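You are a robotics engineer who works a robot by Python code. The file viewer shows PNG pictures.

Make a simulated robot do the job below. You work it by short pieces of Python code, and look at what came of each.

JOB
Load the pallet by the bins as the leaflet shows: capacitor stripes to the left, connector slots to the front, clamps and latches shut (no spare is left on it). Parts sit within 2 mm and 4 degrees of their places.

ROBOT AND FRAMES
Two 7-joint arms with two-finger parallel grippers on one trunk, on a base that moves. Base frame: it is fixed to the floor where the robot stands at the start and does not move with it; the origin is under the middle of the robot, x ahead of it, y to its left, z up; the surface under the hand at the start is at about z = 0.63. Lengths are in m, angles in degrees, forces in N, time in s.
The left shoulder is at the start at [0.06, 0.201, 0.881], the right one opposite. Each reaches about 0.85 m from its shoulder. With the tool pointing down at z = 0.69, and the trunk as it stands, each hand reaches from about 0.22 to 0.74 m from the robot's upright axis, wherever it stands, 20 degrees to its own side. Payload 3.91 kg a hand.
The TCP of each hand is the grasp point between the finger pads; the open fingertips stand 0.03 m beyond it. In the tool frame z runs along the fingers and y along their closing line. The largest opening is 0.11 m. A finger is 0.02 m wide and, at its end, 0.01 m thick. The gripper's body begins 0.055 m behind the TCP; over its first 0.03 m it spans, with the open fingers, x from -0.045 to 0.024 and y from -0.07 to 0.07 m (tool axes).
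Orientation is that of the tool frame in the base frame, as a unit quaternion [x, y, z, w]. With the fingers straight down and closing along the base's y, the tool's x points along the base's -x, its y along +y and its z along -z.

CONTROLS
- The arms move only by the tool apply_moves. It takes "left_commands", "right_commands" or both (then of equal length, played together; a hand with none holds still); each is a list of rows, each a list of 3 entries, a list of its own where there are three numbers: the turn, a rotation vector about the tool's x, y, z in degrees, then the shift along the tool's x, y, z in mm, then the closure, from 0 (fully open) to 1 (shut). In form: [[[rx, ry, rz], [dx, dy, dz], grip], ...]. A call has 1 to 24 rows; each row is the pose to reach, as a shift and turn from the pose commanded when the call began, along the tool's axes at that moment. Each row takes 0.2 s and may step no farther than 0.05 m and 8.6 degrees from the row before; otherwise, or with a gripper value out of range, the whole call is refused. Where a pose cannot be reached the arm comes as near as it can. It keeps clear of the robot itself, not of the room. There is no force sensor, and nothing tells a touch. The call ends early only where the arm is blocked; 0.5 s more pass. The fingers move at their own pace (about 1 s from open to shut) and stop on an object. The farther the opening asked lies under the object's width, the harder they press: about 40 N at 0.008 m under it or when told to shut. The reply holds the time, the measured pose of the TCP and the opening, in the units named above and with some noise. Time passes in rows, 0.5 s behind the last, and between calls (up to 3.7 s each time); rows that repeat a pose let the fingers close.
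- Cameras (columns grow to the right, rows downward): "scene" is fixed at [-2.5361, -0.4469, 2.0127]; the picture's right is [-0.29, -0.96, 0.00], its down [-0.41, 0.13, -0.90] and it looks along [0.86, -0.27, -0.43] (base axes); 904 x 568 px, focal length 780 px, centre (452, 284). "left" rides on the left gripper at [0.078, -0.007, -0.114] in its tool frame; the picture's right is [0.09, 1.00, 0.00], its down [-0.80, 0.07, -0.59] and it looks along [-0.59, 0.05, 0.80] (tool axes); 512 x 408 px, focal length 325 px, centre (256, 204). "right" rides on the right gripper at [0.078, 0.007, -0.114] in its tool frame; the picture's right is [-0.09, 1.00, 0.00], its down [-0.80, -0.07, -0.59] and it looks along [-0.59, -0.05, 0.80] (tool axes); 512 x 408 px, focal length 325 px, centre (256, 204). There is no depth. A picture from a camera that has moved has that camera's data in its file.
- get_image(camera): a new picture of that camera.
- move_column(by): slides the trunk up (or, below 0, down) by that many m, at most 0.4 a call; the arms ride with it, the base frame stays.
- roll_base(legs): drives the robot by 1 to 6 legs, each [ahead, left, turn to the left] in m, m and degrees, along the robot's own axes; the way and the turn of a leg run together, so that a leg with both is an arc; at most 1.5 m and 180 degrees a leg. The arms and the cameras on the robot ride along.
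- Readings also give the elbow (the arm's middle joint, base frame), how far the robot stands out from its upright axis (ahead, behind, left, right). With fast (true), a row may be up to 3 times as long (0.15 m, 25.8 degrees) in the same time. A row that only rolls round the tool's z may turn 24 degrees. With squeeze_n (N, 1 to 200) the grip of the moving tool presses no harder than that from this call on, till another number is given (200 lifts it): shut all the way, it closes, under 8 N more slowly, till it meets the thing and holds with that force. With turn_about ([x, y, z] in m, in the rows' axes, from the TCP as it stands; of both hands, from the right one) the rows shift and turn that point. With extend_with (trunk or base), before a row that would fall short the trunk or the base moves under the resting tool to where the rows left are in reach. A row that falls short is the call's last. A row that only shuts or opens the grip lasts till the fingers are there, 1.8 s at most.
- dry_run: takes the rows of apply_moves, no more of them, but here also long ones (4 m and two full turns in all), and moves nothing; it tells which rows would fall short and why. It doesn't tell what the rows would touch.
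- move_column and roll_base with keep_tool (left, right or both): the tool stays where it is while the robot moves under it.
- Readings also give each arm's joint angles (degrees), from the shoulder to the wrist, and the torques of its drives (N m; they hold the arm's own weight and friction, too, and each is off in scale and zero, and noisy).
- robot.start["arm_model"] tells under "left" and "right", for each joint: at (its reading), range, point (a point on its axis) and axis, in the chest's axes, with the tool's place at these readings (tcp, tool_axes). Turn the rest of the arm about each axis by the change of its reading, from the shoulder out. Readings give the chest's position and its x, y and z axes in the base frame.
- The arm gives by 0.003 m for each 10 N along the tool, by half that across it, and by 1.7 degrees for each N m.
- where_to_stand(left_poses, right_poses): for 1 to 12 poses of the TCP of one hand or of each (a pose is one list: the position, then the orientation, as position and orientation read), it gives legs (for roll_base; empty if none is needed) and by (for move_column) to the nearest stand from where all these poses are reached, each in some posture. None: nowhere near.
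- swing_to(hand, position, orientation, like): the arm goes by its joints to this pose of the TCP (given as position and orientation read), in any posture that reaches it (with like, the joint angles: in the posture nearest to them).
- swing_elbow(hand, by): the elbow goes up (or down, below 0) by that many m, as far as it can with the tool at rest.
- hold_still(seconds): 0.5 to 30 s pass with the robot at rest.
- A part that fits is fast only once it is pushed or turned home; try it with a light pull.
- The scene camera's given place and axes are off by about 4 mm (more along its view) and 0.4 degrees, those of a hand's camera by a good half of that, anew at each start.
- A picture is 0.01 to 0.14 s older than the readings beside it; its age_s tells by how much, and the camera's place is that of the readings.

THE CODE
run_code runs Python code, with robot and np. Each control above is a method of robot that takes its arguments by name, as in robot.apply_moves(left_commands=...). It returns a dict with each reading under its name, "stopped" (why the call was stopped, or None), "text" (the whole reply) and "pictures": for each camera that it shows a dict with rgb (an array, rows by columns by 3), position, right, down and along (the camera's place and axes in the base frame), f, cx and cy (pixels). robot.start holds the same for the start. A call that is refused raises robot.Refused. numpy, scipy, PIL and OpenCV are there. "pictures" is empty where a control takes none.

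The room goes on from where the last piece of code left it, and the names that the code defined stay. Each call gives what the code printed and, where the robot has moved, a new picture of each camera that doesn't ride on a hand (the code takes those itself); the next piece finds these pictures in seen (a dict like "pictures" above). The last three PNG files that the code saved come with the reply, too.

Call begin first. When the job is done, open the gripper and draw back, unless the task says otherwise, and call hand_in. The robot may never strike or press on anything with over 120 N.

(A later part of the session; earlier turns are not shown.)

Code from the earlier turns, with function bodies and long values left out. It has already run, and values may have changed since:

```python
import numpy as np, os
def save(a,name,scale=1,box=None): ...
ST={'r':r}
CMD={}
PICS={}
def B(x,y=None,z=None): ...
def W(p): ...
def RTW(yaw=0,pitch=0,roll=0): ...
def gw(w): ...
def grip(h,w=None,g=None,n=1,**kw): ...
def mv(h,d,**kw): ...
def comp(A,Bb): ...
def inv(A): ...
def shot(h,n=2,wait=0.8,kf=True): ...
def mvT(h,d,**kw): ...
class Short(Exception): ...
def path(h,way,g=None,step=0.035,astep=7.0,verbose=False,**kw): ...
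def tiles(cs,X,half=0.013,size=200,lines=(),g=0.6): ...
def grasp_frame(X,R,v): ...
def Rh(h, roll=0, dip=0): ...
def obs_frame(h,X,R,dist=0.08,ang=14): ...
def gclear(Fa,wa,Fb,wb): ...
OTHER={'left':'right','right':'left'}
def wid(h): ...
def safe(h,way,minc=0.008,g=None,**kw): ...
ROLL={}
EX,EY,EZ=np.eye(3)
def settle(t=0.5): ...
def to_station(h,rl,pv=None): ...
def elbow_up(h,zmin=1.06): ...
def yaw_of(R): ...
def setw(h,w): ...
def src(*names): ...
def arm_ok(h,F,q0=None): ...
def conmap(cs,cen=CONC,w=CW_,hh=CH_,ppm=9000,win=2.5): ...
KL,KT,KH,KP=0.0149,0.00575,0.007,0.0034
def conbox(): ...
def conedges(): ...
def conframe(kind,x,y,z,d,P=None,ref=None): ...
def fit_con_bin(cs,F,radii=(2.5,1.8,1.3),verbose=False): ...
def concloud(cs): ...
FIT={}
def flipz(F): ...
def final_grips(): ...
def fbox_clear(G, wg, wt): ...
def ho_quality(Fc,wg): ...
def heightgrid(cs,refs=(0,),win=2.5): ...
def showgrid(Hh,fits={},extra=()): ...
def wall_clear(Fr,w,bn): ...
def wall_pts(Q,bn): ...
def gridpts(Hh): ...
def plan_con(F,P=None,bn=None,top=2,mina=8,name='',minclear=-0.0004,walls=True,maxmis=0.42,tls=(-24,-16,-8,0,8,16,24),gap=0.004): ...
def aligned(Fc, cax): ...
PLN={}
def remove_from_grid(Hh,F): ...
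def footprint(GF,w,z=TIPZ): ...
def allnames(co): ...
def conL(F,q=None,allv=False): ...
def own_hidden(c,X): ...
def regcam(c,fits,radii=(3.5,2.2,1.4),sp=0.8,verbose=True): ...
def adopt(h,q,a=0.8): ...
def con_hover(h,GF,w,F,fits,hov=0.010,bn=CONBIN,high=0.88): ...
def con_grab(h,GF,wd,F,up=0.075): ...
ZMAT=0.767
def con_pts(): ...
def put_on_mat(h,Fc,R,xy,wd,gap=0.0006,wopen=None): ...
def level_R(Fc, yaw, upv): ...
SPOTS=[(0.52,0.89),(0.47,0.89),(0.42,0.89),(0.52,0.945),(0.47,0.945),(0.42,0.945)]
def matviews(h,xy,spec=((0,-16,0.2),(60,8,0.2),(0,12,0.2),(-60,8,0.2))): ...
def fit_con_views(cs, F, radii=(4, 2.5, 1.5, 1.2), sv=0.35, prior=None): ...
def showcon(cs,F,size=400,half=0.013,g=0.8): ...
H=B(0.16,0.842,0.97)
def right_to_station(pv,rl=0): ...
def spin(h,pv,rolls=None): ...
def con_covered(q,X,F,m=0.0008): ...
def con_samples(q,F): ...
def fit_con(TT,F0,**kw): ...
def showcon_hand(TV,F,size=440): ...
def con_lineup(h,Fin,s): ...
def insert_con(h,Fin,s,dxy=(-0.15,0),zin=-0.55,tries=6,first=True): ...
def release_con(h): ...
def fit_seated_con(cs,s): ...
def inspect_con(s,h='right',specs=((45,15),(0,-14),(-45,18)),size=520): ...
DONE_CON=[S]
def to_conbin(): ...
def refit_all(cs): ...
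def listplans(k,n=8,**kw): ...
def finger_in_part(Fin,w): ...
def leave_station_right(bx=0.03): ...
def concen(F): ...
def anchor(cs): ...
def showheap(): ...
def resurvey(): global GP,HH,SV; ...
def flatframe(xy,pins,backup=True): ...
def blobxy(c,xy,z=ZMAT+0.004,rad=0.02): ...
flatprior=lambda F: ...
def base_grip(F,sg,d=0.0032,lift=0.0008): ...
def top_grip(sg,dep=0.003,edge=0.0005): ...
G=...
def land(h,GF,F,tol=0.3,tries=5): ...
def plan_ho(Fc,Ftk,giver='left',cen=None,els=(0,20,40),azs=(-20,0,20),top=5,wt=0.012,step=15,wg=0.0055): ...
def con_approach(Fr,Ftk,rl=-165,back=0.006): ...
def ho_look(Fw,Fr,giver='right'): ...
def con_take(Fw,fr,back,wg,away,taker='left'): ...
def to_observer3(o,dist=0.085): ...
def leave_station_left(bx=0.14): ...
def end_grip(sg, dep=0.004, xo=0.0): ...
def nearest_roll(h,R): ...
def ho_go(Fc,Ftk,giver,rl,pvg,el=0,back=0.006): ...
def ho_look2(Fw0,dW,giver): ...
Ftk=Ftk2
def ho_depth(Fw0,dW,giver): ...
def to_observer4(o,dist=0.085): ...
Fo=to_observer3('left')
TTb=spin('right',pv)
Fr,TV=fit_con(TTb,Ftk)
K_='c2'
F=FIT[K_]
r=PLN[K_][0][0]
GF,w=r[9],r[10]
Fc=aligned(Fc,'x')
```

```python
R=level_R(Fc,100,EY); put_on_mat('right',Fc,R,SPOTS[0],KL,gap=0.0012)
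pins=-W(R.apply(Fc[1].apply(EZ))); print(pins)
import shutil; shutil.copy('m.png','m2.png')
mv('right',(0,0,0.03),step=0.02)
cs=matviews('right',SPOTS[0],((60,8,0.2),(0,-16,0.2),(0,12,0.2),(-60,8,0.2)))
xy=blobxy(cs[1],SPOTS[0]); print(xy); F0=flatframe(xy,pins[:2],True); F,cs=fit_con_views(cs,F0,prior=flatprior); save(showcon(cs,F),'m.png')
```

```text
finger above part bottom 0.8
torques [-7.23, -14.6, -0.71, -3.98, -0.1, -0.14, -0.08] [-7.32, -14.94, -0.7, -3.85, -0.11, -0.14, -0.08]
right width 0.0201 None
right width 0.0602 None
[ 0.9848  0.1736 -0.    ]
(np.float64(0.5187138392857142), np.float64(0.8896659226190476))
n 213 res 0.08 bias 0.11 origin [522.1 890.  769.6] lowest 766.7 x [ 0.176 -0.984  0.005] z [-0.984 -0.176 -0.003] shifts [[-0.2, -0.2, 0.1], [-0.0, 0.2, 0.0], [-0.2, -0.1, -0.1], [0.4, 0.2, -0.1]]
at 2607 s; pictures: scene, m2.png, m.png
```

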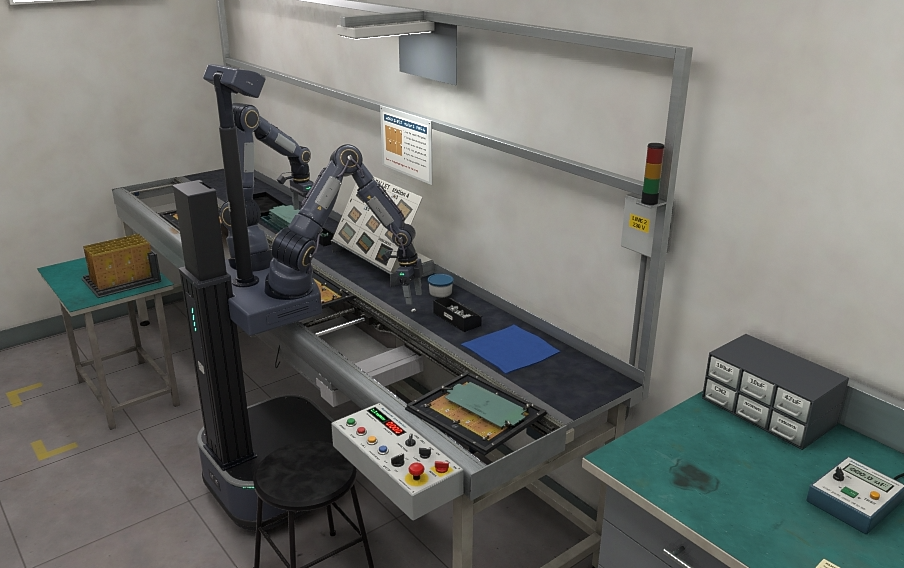

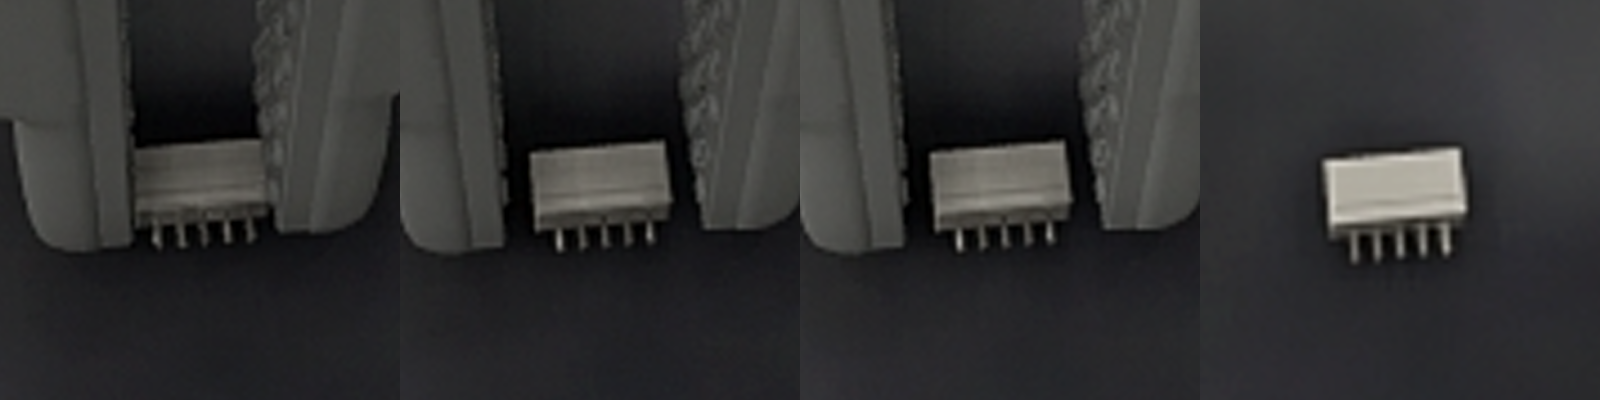

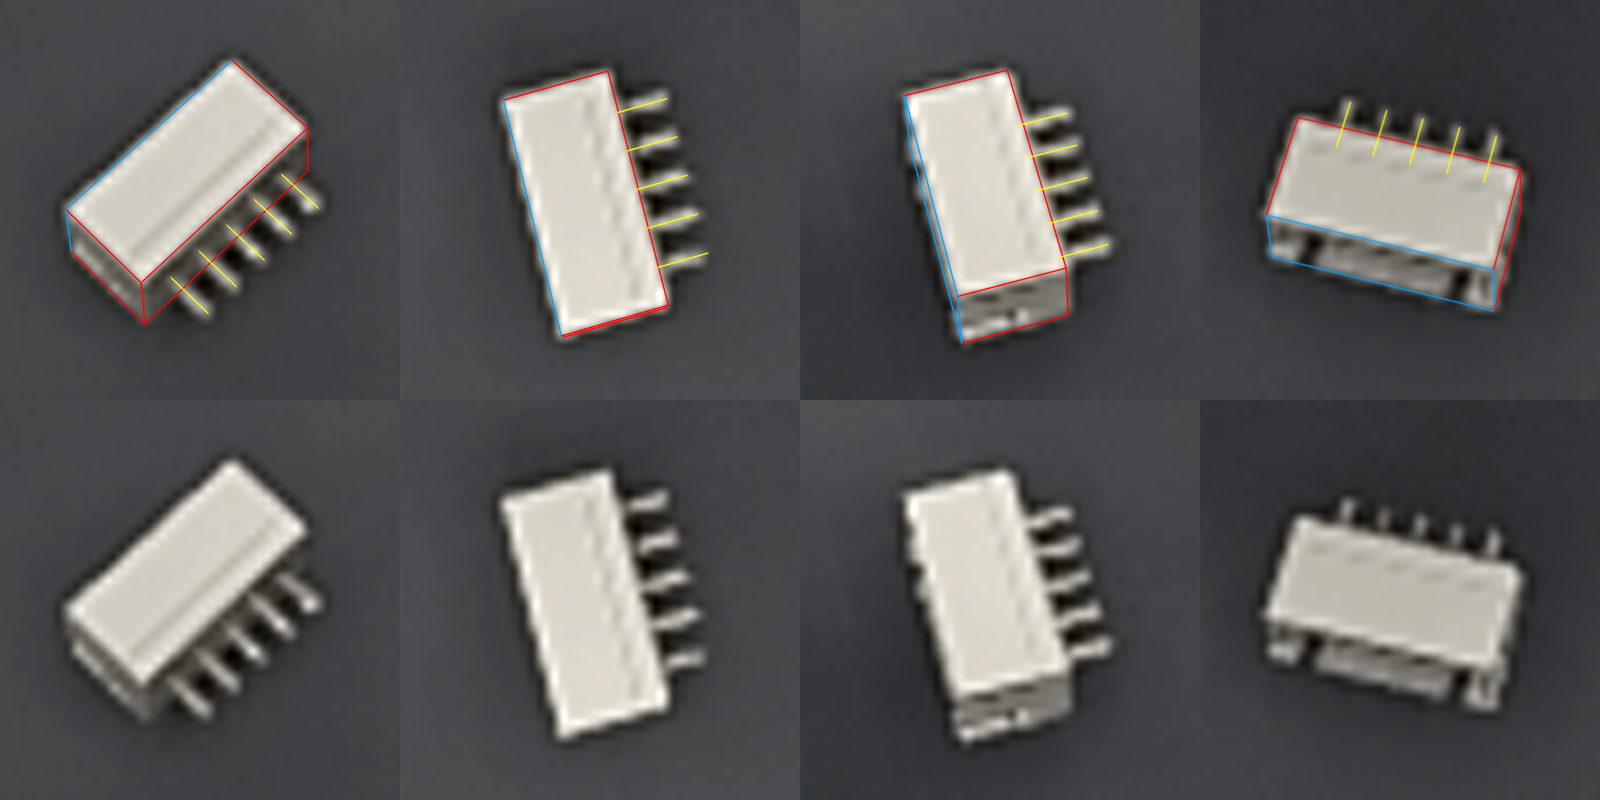

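```python
GF=base_grip(F,1,0.003,0.0018); print(yaw_of(GF[1]))
con_hover('right',GF,0.0205,F,[F],bn=None,high=0.84,hov=0.008); land('right',GF,F); Fc=con_grab('right',GF,KL,F); Fc=aligned(Fc,'x'); print((Fc[0]*1e3).round(1))
```

```text
-79.8654725727403
reach True 49 [-13.  55. -47. 103.  35.  32.  34.] wall 1000.0
right width 0.0206 None
regcam n 32 res 0.08 shift [-0.16 -0.64 -0.2 ]
regcam n 32 res 0.1 shift [ 0.28  0.27 -0.48]
landed [0.08 0.35 0.21]
at depth err [ 1.4  0.1  0.1  0.   0.  -0.1] [-7.73, -14.77, -2.87, -3.69, -0.03, -0.11, -0.09]
right width 0.0144 None
lifted width 0.0144
[ 7.3 -0.  28.5]
at 2626 s; pictures: scene, m.png
```

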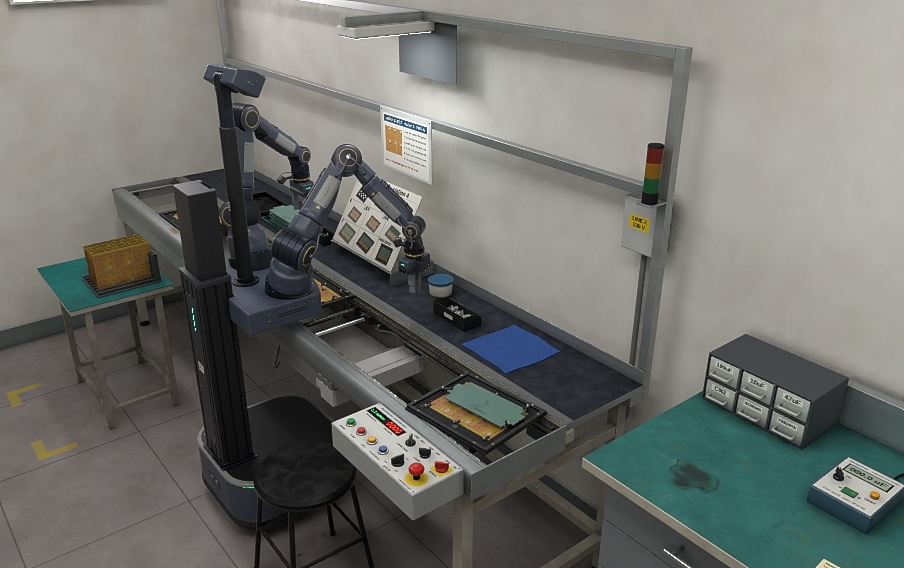

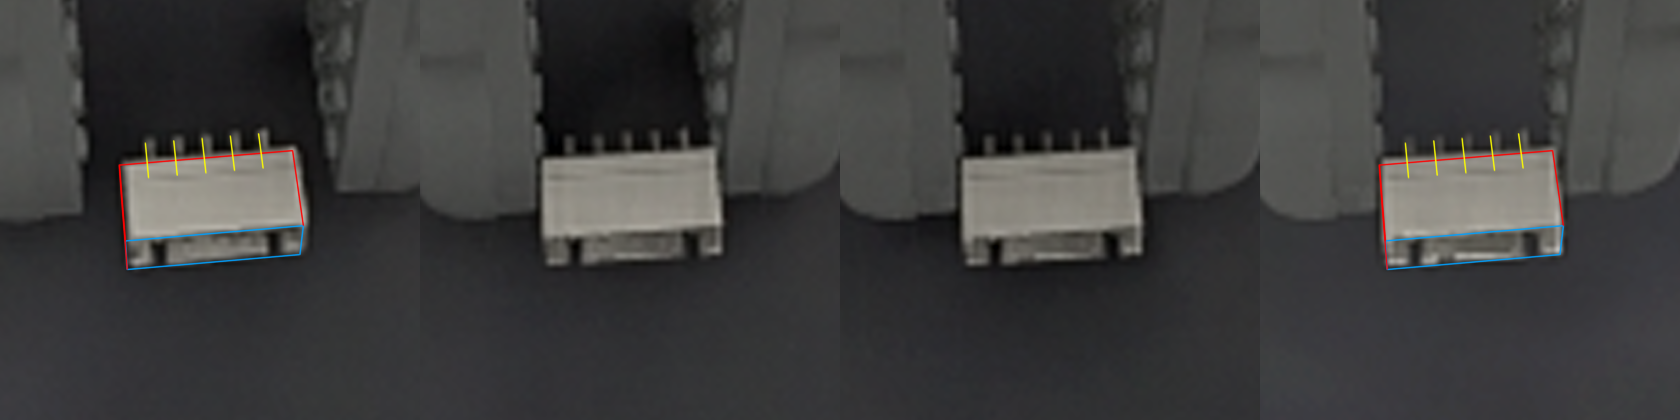

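```python
pv=(0.009,0,0.029)
right_to_station(pv)
Fo=obs_frame('left',H,RTW(0,1),0.087,16); safe('left',[Fo])
TTb=spin('right',pv)
Fr,TV=fit_con(TTb,Fc); save(showcon_hand(TV,Fr),'m.png')
Ftk=top_grip(-1,0.0034); G=comp(Ftk,inv(Fr)); print('gap',fbox_clear(G,0.0145,0.0095)*1e3,fbox_clear(G,0.0195,0.0055)*1e3)
```

```text
base [0.1716 0.3793 0.2   ] None
REFUSED clearance hands 6.9 env 72.5
Traceback (most recent call last):
  File "code239", line 2, in <module>
    right_to_station(pv)
    ~~~~~~~~~~~~~~~~^^^^
  File "code179", line 6, in right_to_station
    Fo=obs_frame('left',H,RTW(0,1),0.08,16); safe('left',[(Fo[0]+B(-0.15,-0.05,0.05),Fo[1]),Fo],g=gw(0.014))
                                             ~~~~^^^^^^^^^^^^^^^^^^^^^^^^^^^^^^^^^^^^^^^^^^^^^^^^^^^^^^^^^^^
  File "code81", line 30, in safe
    if cl<minc or en<0.008: print('REFUSED clearance hands %.1f env %.1f'%(cl*1e3,en*1e3)); raise Short()
                                                                                            ^^^^^^^^^^^^^
Short
at 2638 s; pictures: scene
```

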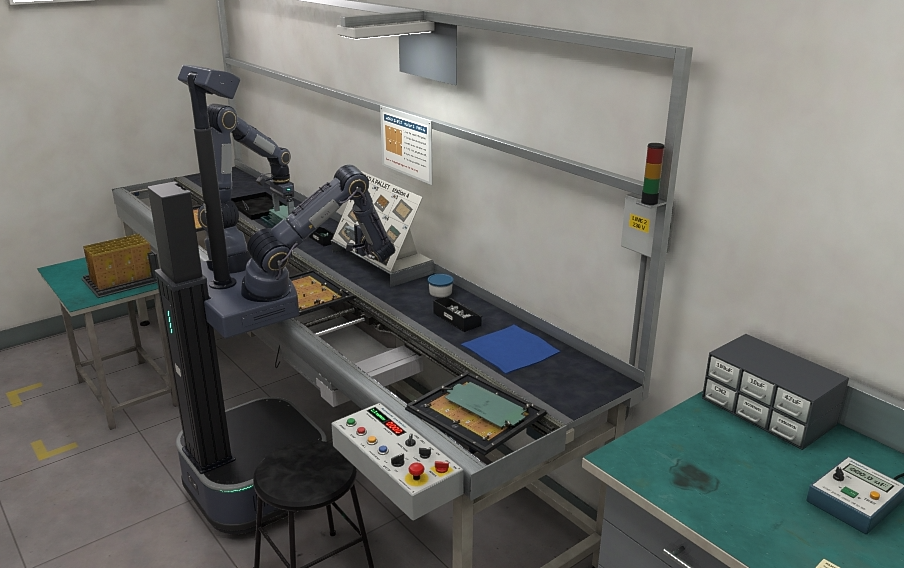

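```python
Fo=obs_frame('left',H,RTW(0,1),0.09,16); safe('left',[(Fo[0]+B(-0.15,-0.05,0.05),Fo[1]),Fo],g=gw(0.014))
TTb=spin('right',pv)
Fr,TV=fit_con(TTb,Fc); save(showcon_hand(TV,Fr),'m.png')
Ftk=top_grip(-1,0.0034); G=comp(Ftk,inv(Fr)); print('gap',fbox_clear(G,0.0145,0.0095)*1e3,fbox_clear(G,0.0195,0.0055)*1e3)
```

```text
REFUSED clearance hands 5.8 env 79.4
Traceback (most recent call last):
  File "code240", line 1, in <module>
    Fo=obs_frame('left',H,RTW(0,1),0.09,16); safe('left',[(Fo[0]+B(-0.15,-0.05,0.05),Fo[1]),Fo],g=gw(0.014))
                                             ~~~~^^^^^^^^^^^^^^^^^^^^^^^^^^^^^^^^^^^^^^^^^^^^^^^^^^^^^^^^^^^
  File "code81", line 30, in safe
    if cl<minc or en<0.008: print('REFUSED clearance hands %.1f env %.1f'%(cl*1e3,en*1e3)); raise Short()
                                                                                            ^^^^^^^^^^^^^
Short
at 2638 s; pictures: none, as the robot has not moved
```

```python
print(wid('left')); setw('left',0.014)
Fo=obs_frame('left',H,RTW(0,1),0.087,16); safe('left',[(Fo[0]+B(-0.15,-0.05,0.05),Fo[1]),Fo],g=gw(0.014))
TTb=spin('right',pv)
Fr,TV=fit_con(TTb,Fc); save(showcon_hand(TV,Fr),'m.png')
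Ftk=top_grip(-1,0.0034); G=comp(Ftk,inv(Fr)); print('gap',fbox_clear(G,0.0145,0.0095)*1e3,fbox_clear(G,0.0195,0.0055)*1e3)
```

```text
0.11
left width 0.014 None
REFUSED clearance hands 7.6 env 89.4
Traceback (most recent call last):
  File "code241", line 3, in <module>
    TTb=spin('right',pv)
  File "code179", line 9, in spin
    for rl in rolls: TT+=turntable(h,[rl],pv=pv,obs=False); elbow_up(h,1.0)
                         ~~~~~~~~~^^^^^^^^^^^^^^^^^^^^^^^^
  File "code82", line 12, in turntable
    safe(h,way,astep=8); ROLL[h]=rl
    ~~~~^^^^^^^^^^^^^^^
  File "code81", line 30, in safe
    if cl<minc or en<0.008: print('REFUSED clearance hands %.1f env %.1f'%(cl*1e3,en*1e3)); raise Short()
                                                                                            ^^^^^^^^^^^^^
Short
at 2655 s; pictures: scene
```

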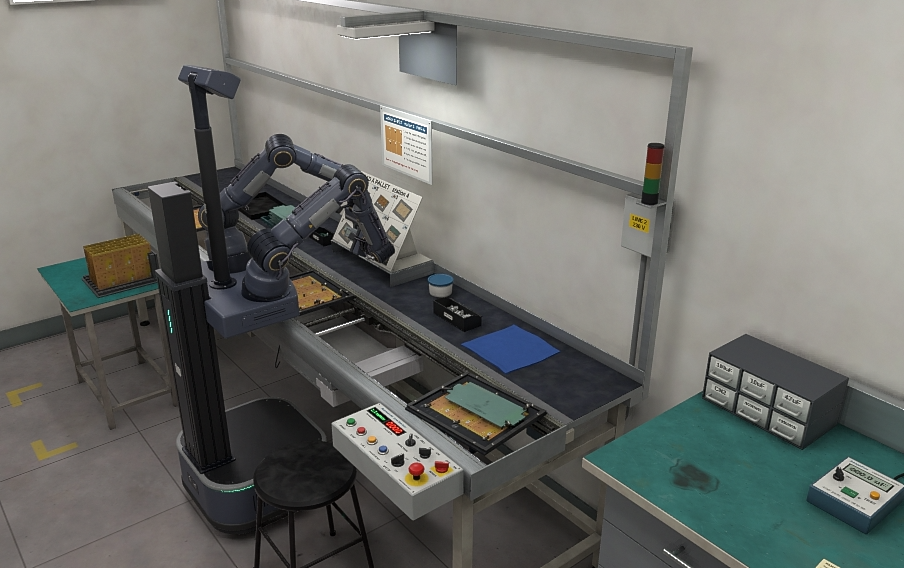

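```python
print(ROLL); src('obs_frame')
Fo=obs_frame('left',H,RTW(0,1),0.087,16)
cur=ROLL['right']
for dist,a in ((0.087,16),(0.092,16),(0.087,19),(0.087,13),(0.095,18)):
    F_=obs_frame('left',H,RTW(0,1),dist,a); print(dist,a,round(min(gclear(grasp_frame(H,Rh('right',r_),pv),0.0145,F_,0.014) for r_ in range(-110,170,10))*1e3,1))
```

```text
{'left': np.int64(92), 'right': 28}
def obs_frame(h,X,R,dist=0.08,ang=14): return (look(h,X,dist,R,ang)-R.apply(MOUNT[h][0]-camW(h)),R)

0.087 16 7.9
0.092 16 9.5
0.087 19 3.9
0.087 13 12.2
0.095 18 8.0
at 2655 s; pictures: none, as the robot has not moved
```

```python
Fo=obs_frame('left',H,RTW(0,1),0.087,13); safe('left',[Fo],minc=0.006)
TTb=spin('right',pv)
Fr,TV=fit_con(TTb,Fc); save(showcon_hand(TV,Fr),'m.png')
Ftk=top_grip(-1,0.0034); G=comp(Ftk,inv(Fr)); print('gap',fbox_clear(G,0.0145,0.0095)*1e3,fbox_clear(G,0.0195,0.0055)*1e3)
```

```text
{'fs': (18, 0.15), 'ft': (29, 0.16), 'cs': (93, 0.07), 'fi': (40, 0.09)} bias [ 3.46  0.24 -0.   -0.55] shift [[-0.49, -0.1], [-0.66, -0.03], [-1.14, 0.21], [-0.63, -0.03], [-0.64, -0.1], [-0.66, -0.03], [-0.45, -0.15]]
origin [ 7.83  0.01 26.71] axis [0.9999 0.0107 0.0125] x [ 0.011 -1.    -0.029] lead tips [ 4.33 -0.02 26.67]
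gap 1.3928533806822803 1.3413362728283313
at 2676 s; pictures: scene, m.png
```

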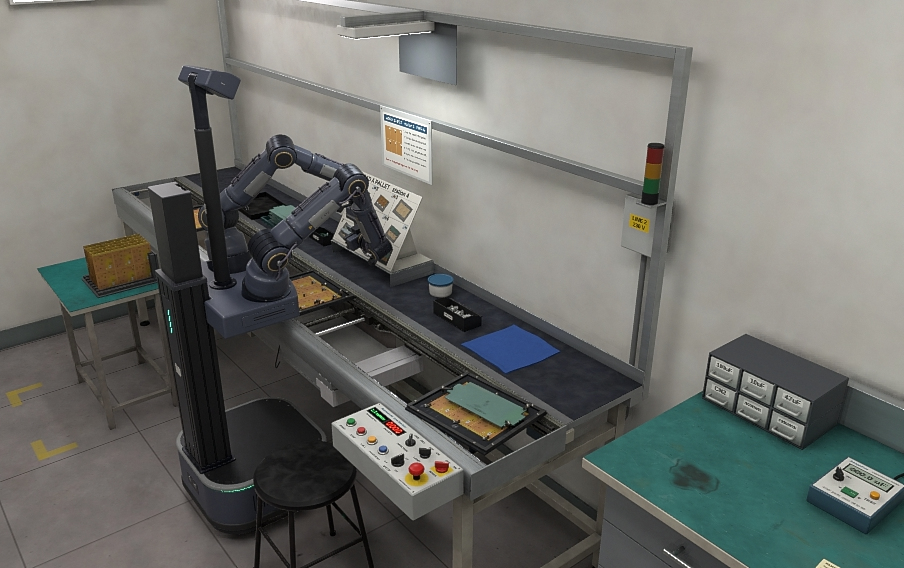

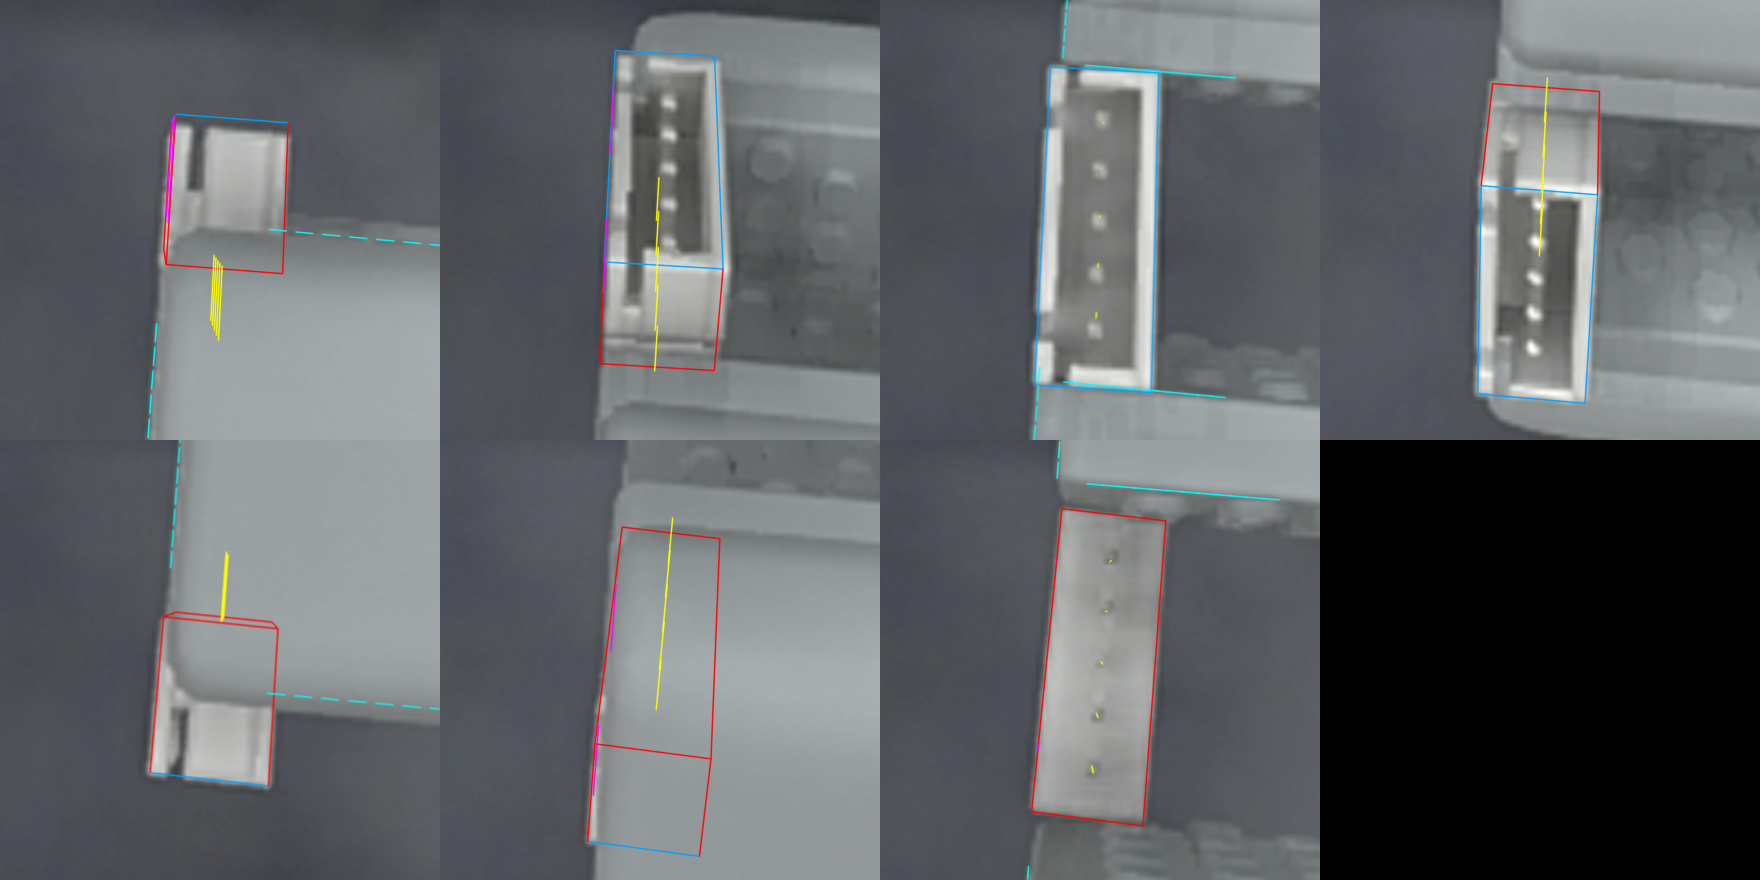

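```python
Fw,fr=con_approach(Fr,Ftk); Fw=comp(shot('right',2,0.3,kf=False)['tool'],Fr); dW=np.zeros(3); ho_look2(Fw,dW,'right')
```

```text
giver z [-0.01  0.29 -0.96] x [-1.   -0.01  0.01]
left width 0.0097 None
[-76.8, 52.3, -62.2, 102.1, 29.0, 43.8, 95.9]
at 2702 s; pictures: scene, m.png
```

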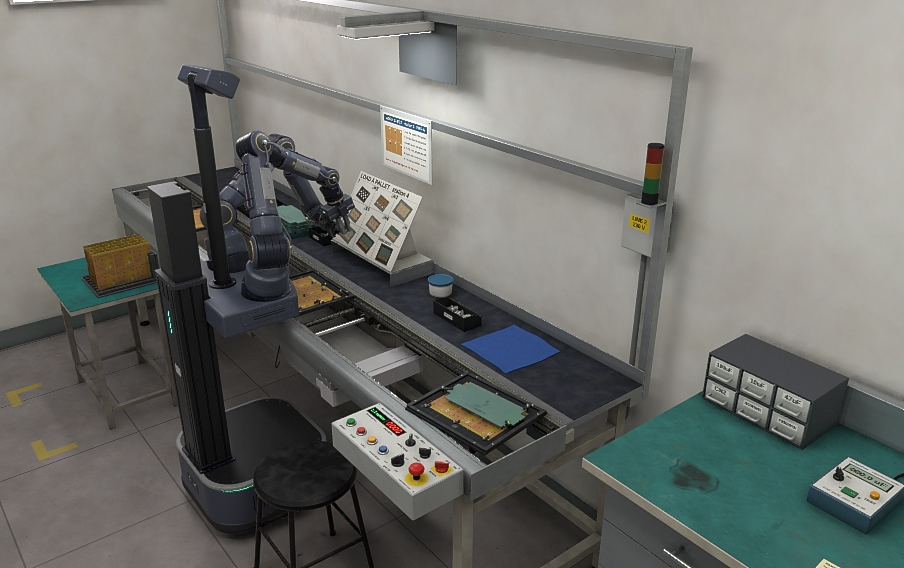

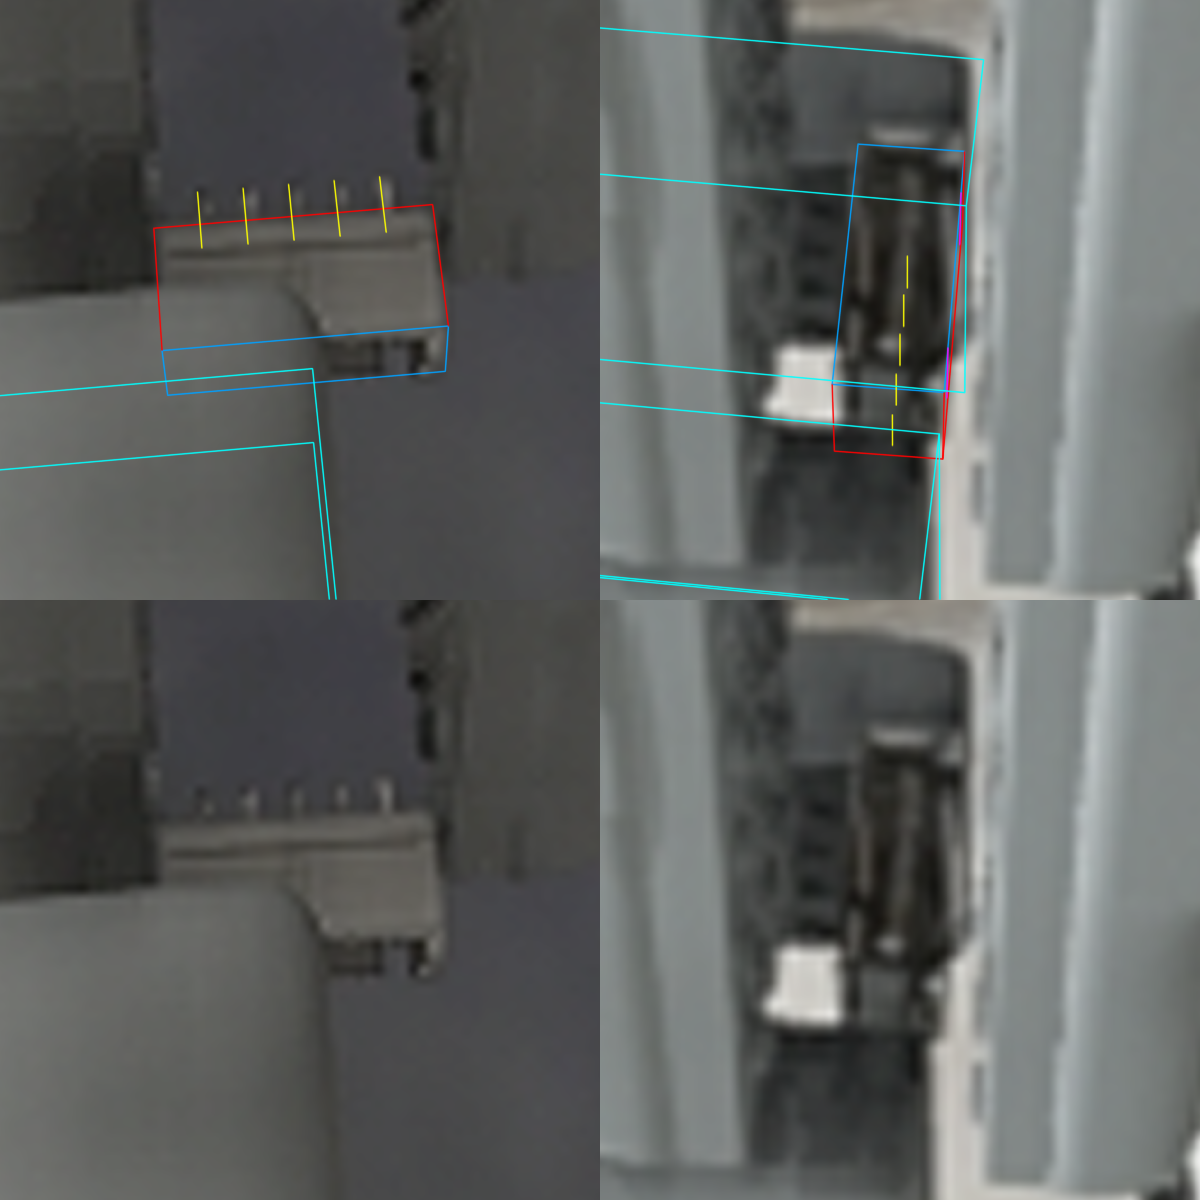

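```python
dW=CMD['left'][1].apply(np.array([-0.4,0.1,-0.7])*1e-3); Fw2=(Fw[0]+dW,Fw[1])
def con_take2(Fw,fr,wg,away,taker='left'):
    giver=OTHER[taker]
    path(taker,[fr(Fw,back=0)],step=0.002); settle(); PICS['t0']=shot(giver,1,0,kf=False)
    grip(taker,KT-0.0018,squeeze_n=9); settle(0.8); w=ST['r'][taker+'_width']; PICS['t1']=shot(giver,1,0,kf=False)
    if not 0.0047<w<0.0068: print('bad width',w); raise Short()
    grip(giver,wg+0.0055); settle(); print('giver open',ST['r'][giver+'_width'])
    if ST['r'][giver+'_width']<wg+0.003: raise Short()
    PICS['t2']=shot(giver,1,0,kf=False)
    mvT(giver,away,step=0.002); mvT(giver,(0,0,-12),step=0.004); mvT(giver,(0,0,-50),step=0.02); setw(giver,0.014); print('held',ST['r'][taker+'_width'])
    save(np.hstack([tiles([PICS[k]],concen(Fw),0.016,450,g=0.8) for k in ('t0','t1','t2')]),'m2.png')
con_take(Fw2,fr,0.0,0.0145,(-4,0,0))
Fo=to_observer3('right'); pv=(-0.007,0,0.032); to_station('left',ROLL['left'],pv); elbow_up('left'); safe('right',[Fo],g=gw(0.014))
TTl=spin('left',pv,(-163.4,-118,-73.4,-28,16.6,61.6,106.6)); Fl,TV=fit_con(TTl,Ftk); save(showcon_hand(TV,Fl),'m.png')
```

```text
left width 0.0051 None
right width 0.0214 None
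giver open 0.0209
right width 0.014 None
held 0.0056
{'fs': (24, 0.19), 'ft': (35, 0.43), 'ld': (108, 0.1), 'fi': (48, 0.17), 'cs': (149, 0.17)} bias [ 3.98  0.16  0.   -0.35] shift [[-0.1, 0.69], [0.87, 0.32], [0.38, 0.58], [0.32, 0.77], [0.63, 0.88], [0.72, 1.13], [0.11, 0.34]]
origin [-11.3   -0.15  32.41] axis [ 0.0291  0.0234 -0.9993] x [-1.     0.009 -0.029] lead tips [-11.4   -0.23  35.91]
at 2734 s; pictures: scene, m2.png, m.png
```

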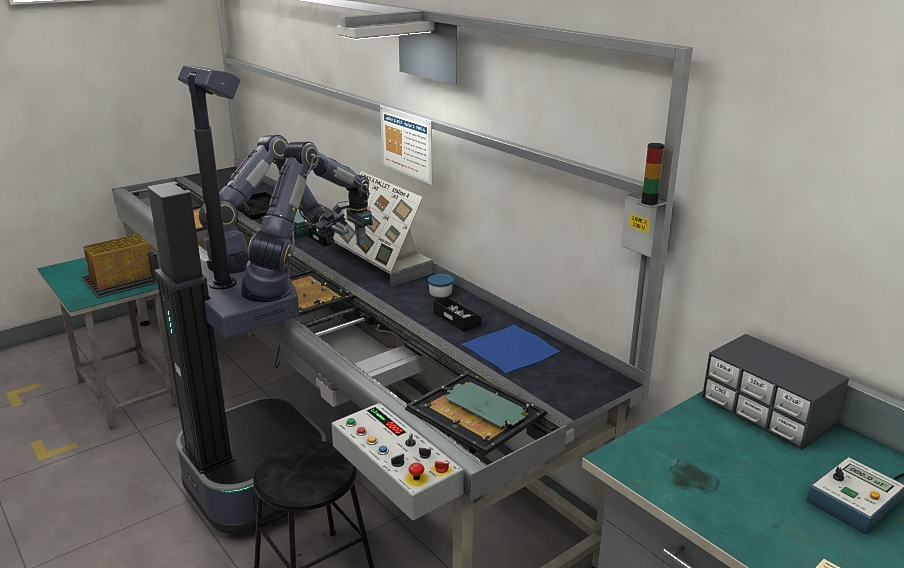

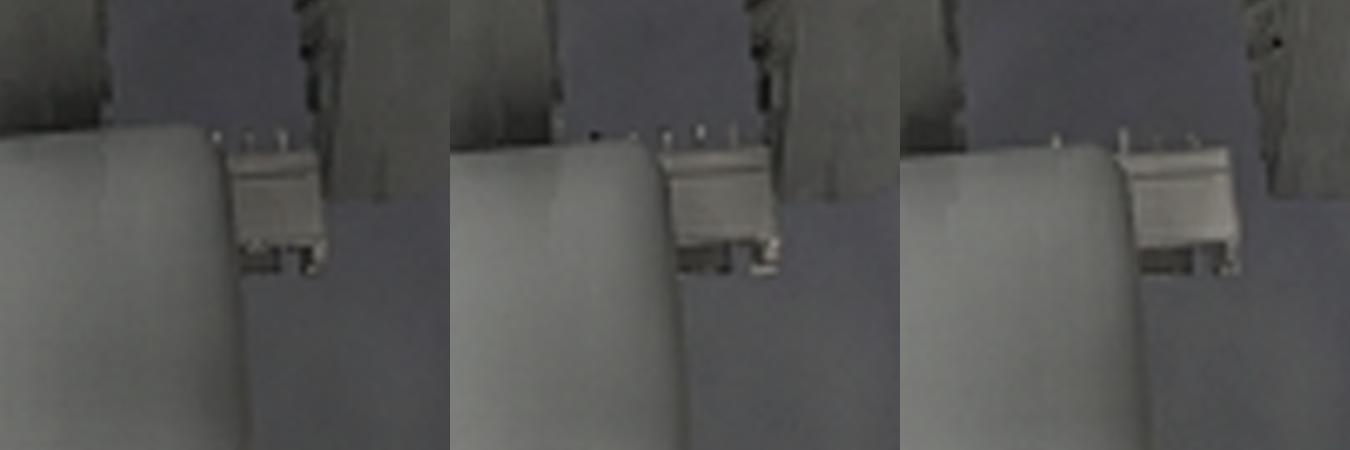

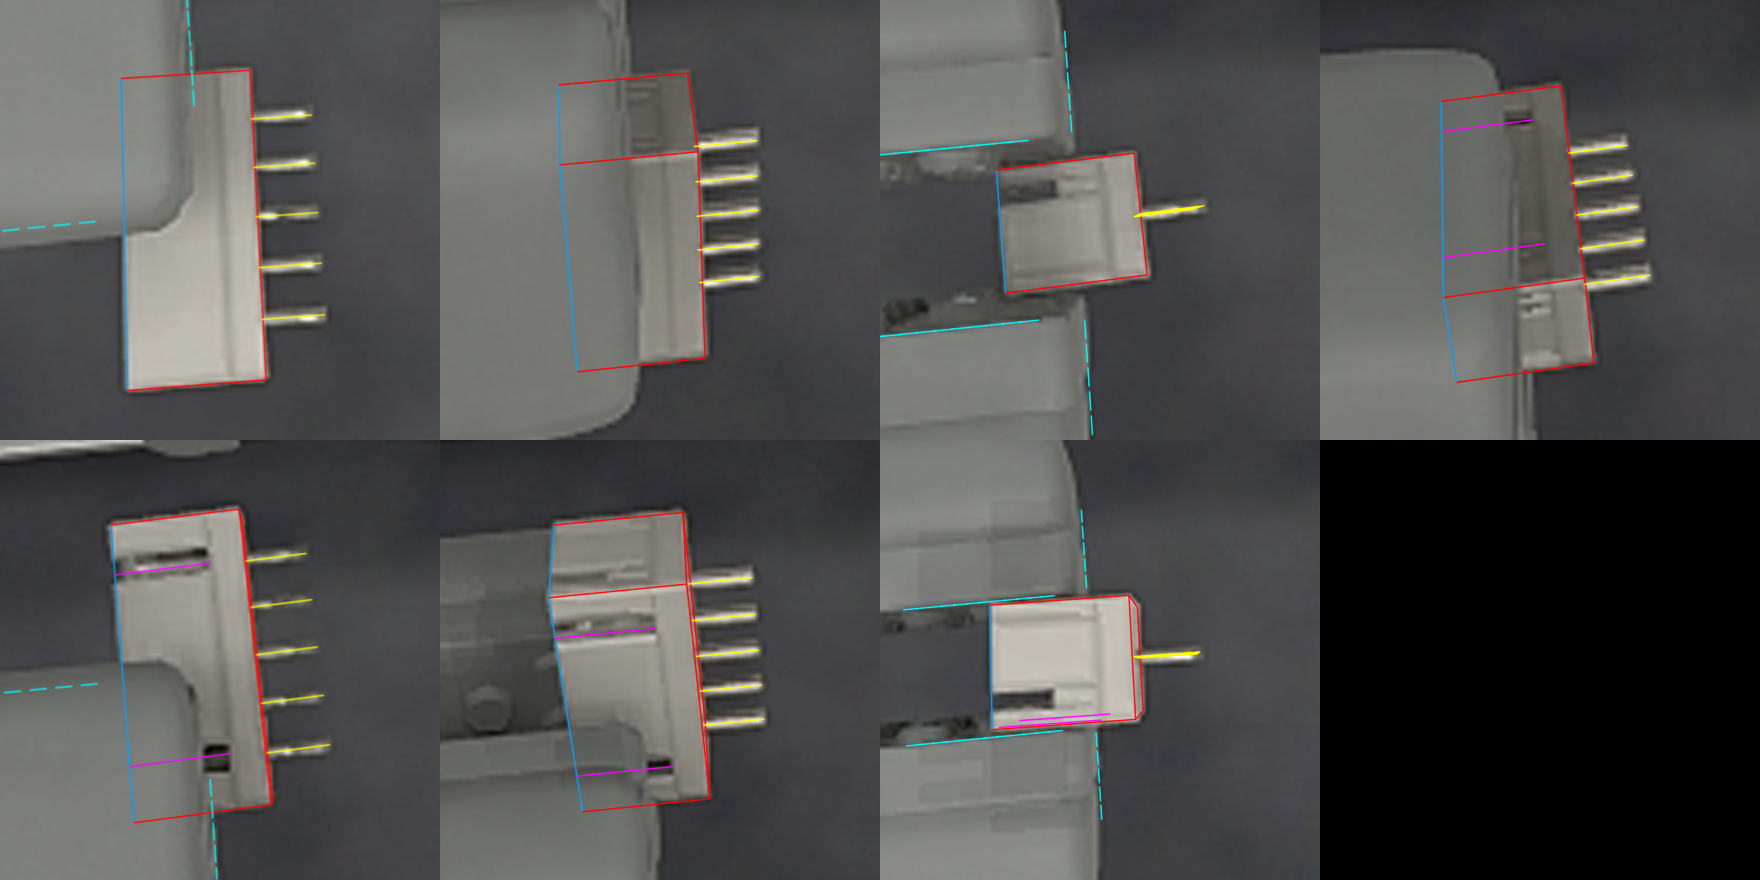

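```python
leave_station_left(0.14)
S=(-1,0)
c=con_lineup('left',Fl,S)
```

```text
base [0.1391 0.27   0.1   ] None
 tips [ 0.01 -0.72 19.45] rot [ 0.    0.16 -0.22] n 40 w 0.0056
  servo tips [-0.   -0.68 19.48] rot [ 0.    0.14 -0.22] n 40 w 0.0056
  servo tips [ 0.64  0.08 10.1 ] rot [ 0.04  0.15 -0.21] n 38 w 0.0056
  servo tips [ 0.75  0.1  10.02] rot [ 0.04  0.15 -0.22] n 38 w 0.0056
  servo end tips [ 0.58 -0.26  9.68] rot [ 0.03  0.2  -0.2 ] n 38 w 0.0056
at 2758 s; pictures: scene, m.png
```

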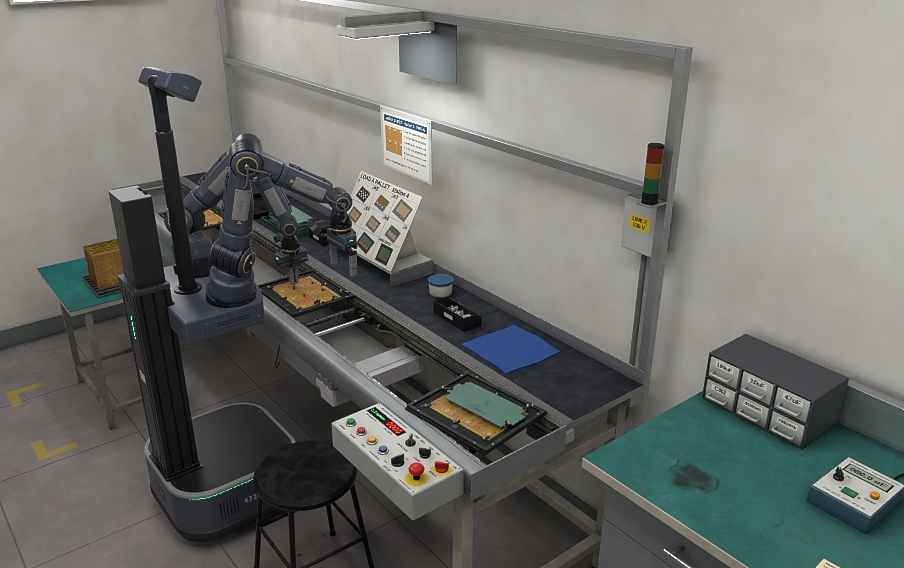

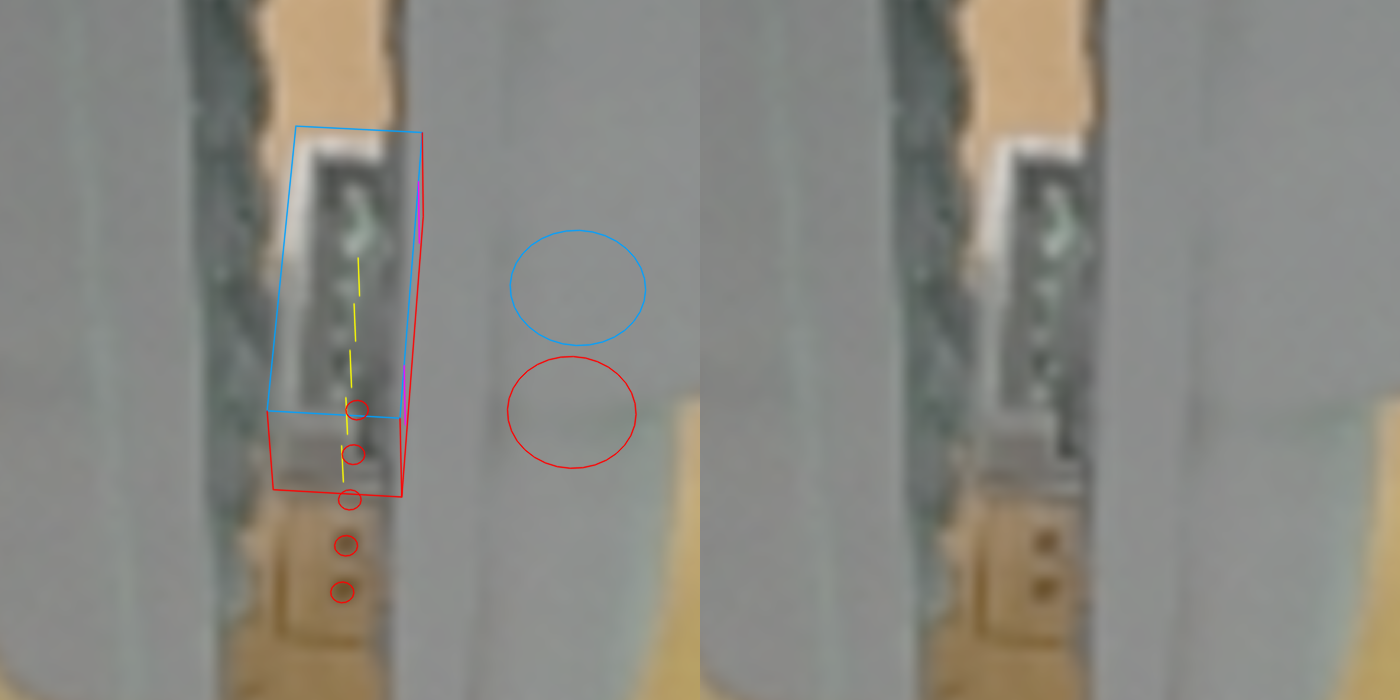

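```python
ok,e=insert_con('left',Fl,S,dxy=(0,0))
```

```text
feed 2.5 tips [ 0.74 -0.11  2.7 ] rot [ 0.02  0.17 -0.22] n 38 w 0.0056
     torques [-4.25, -13.14, -0.72, -1.77, 0.09, 0.01, -0.02]
  up   tips [ 0.79 -0.1   1.18] rot [ 0.01  0.18 -0.22] n 38 w 0.0056
  peck tips [0.09 0.17 0.  ] rot [ 0.11  0.08 -0.23] n 38 w 0.0056
  up   tips [0.13 0.12 0.8 ] rot [ 0.02  0.2  -0.22] n 38 w 0.0056
  peck tips [ 0.21  0.18 -0.  ] rot [ 0.02  0.18 -0.22] n 38 w 0.0056
  up   tips [-0.03 -0.28  1.53] rot [ 0.03  0.18 -0.21] n 38 w 0.0056
  peck tips [ 0.27 -0.03 -1.02] rot [ 0.    0.19 -0.22] n 38 w 0.0056
feed -2.3 tips [ 0.39 -0.01 -2.12] rot [ 0.03  0.19 -0.2 ] n 38 w 0.0056
     torques [-4.34, -12.55, -0.37, -1.47, 0.08, -0.09, -0.05]
feed -3.4 tips [ 0.5   0.   -3.21] rot [ 0.04  0.18 -0.21] n 38 w 0.0056
     torques [-4.41, -12.64, -0.51, -1.48, 0.09, -0.03, -0.03]
feed -4.4 tips [ 0.52 -0.01 -3.36] rot [ 0.01  0.18 -0.22] n 38 w 0.0056
     torques [-4.36, -12.23, -0.33, -1.85, 0.1, -0.04, 0.01]
True
at 2771 s; pictures: scene, m.png
```

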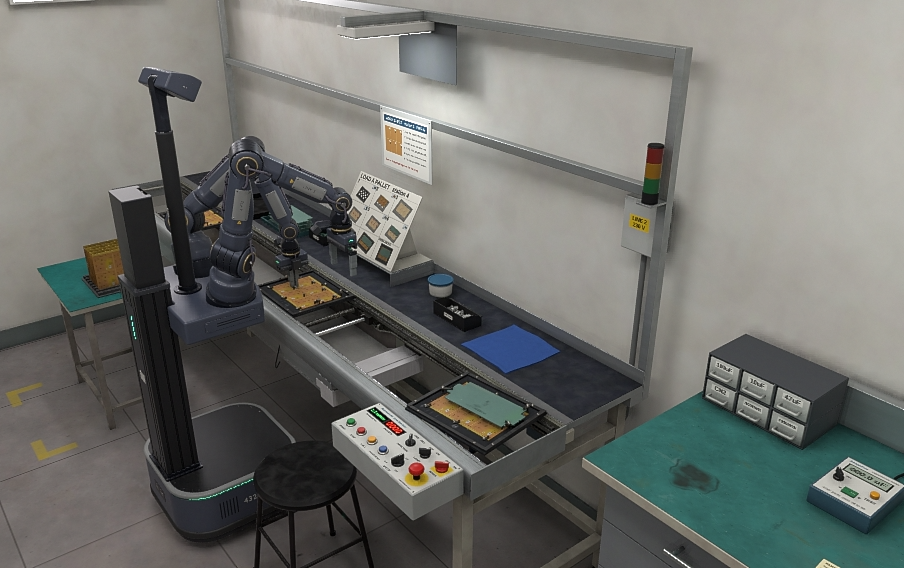

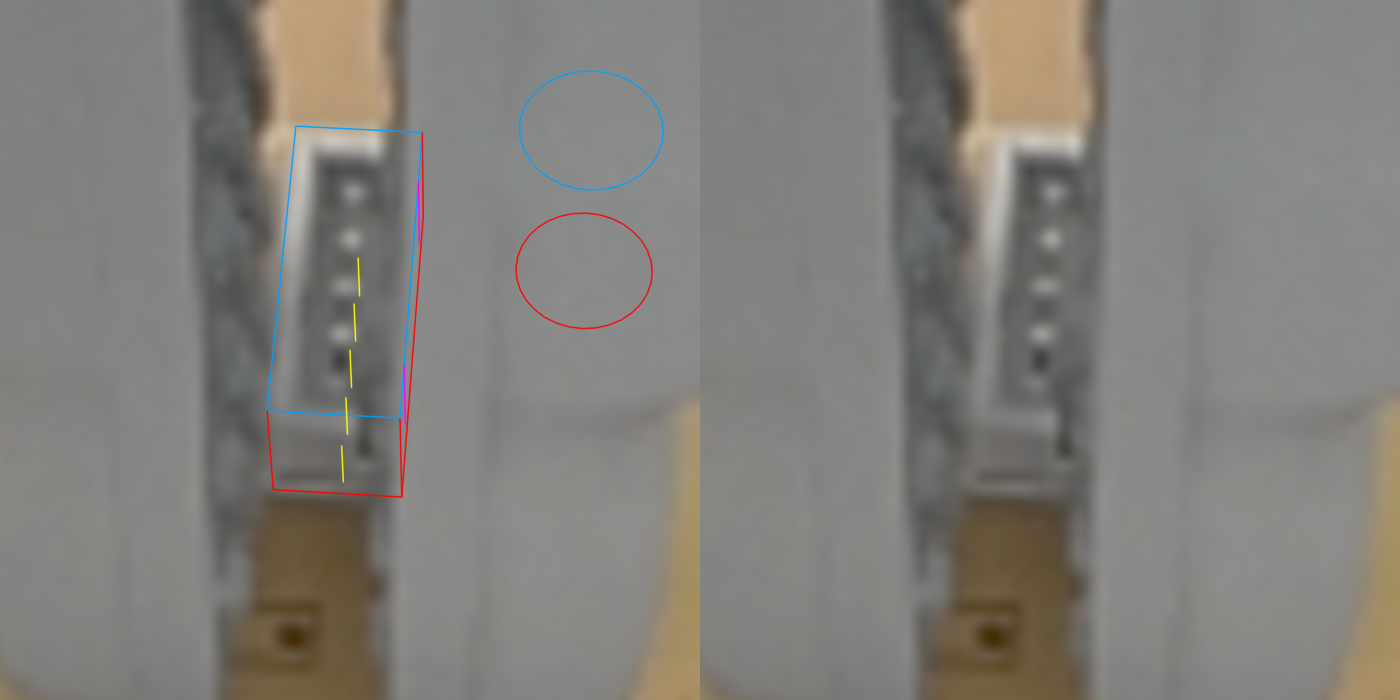

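```python
release_con('left'); cs=inspect_con(S,'left',specs=((-45,18),(0,-14),(45,15))); DONE_CON.append(S)
```

```text
left width 0.0121 None
left width 0.11 None
con (-1, 0) offset [0.33 0.18 0.47] rot [-1.7 -1.4 -0.6] n 127 res 0.15
at 2787 s; pictures: scene, m2.png
```

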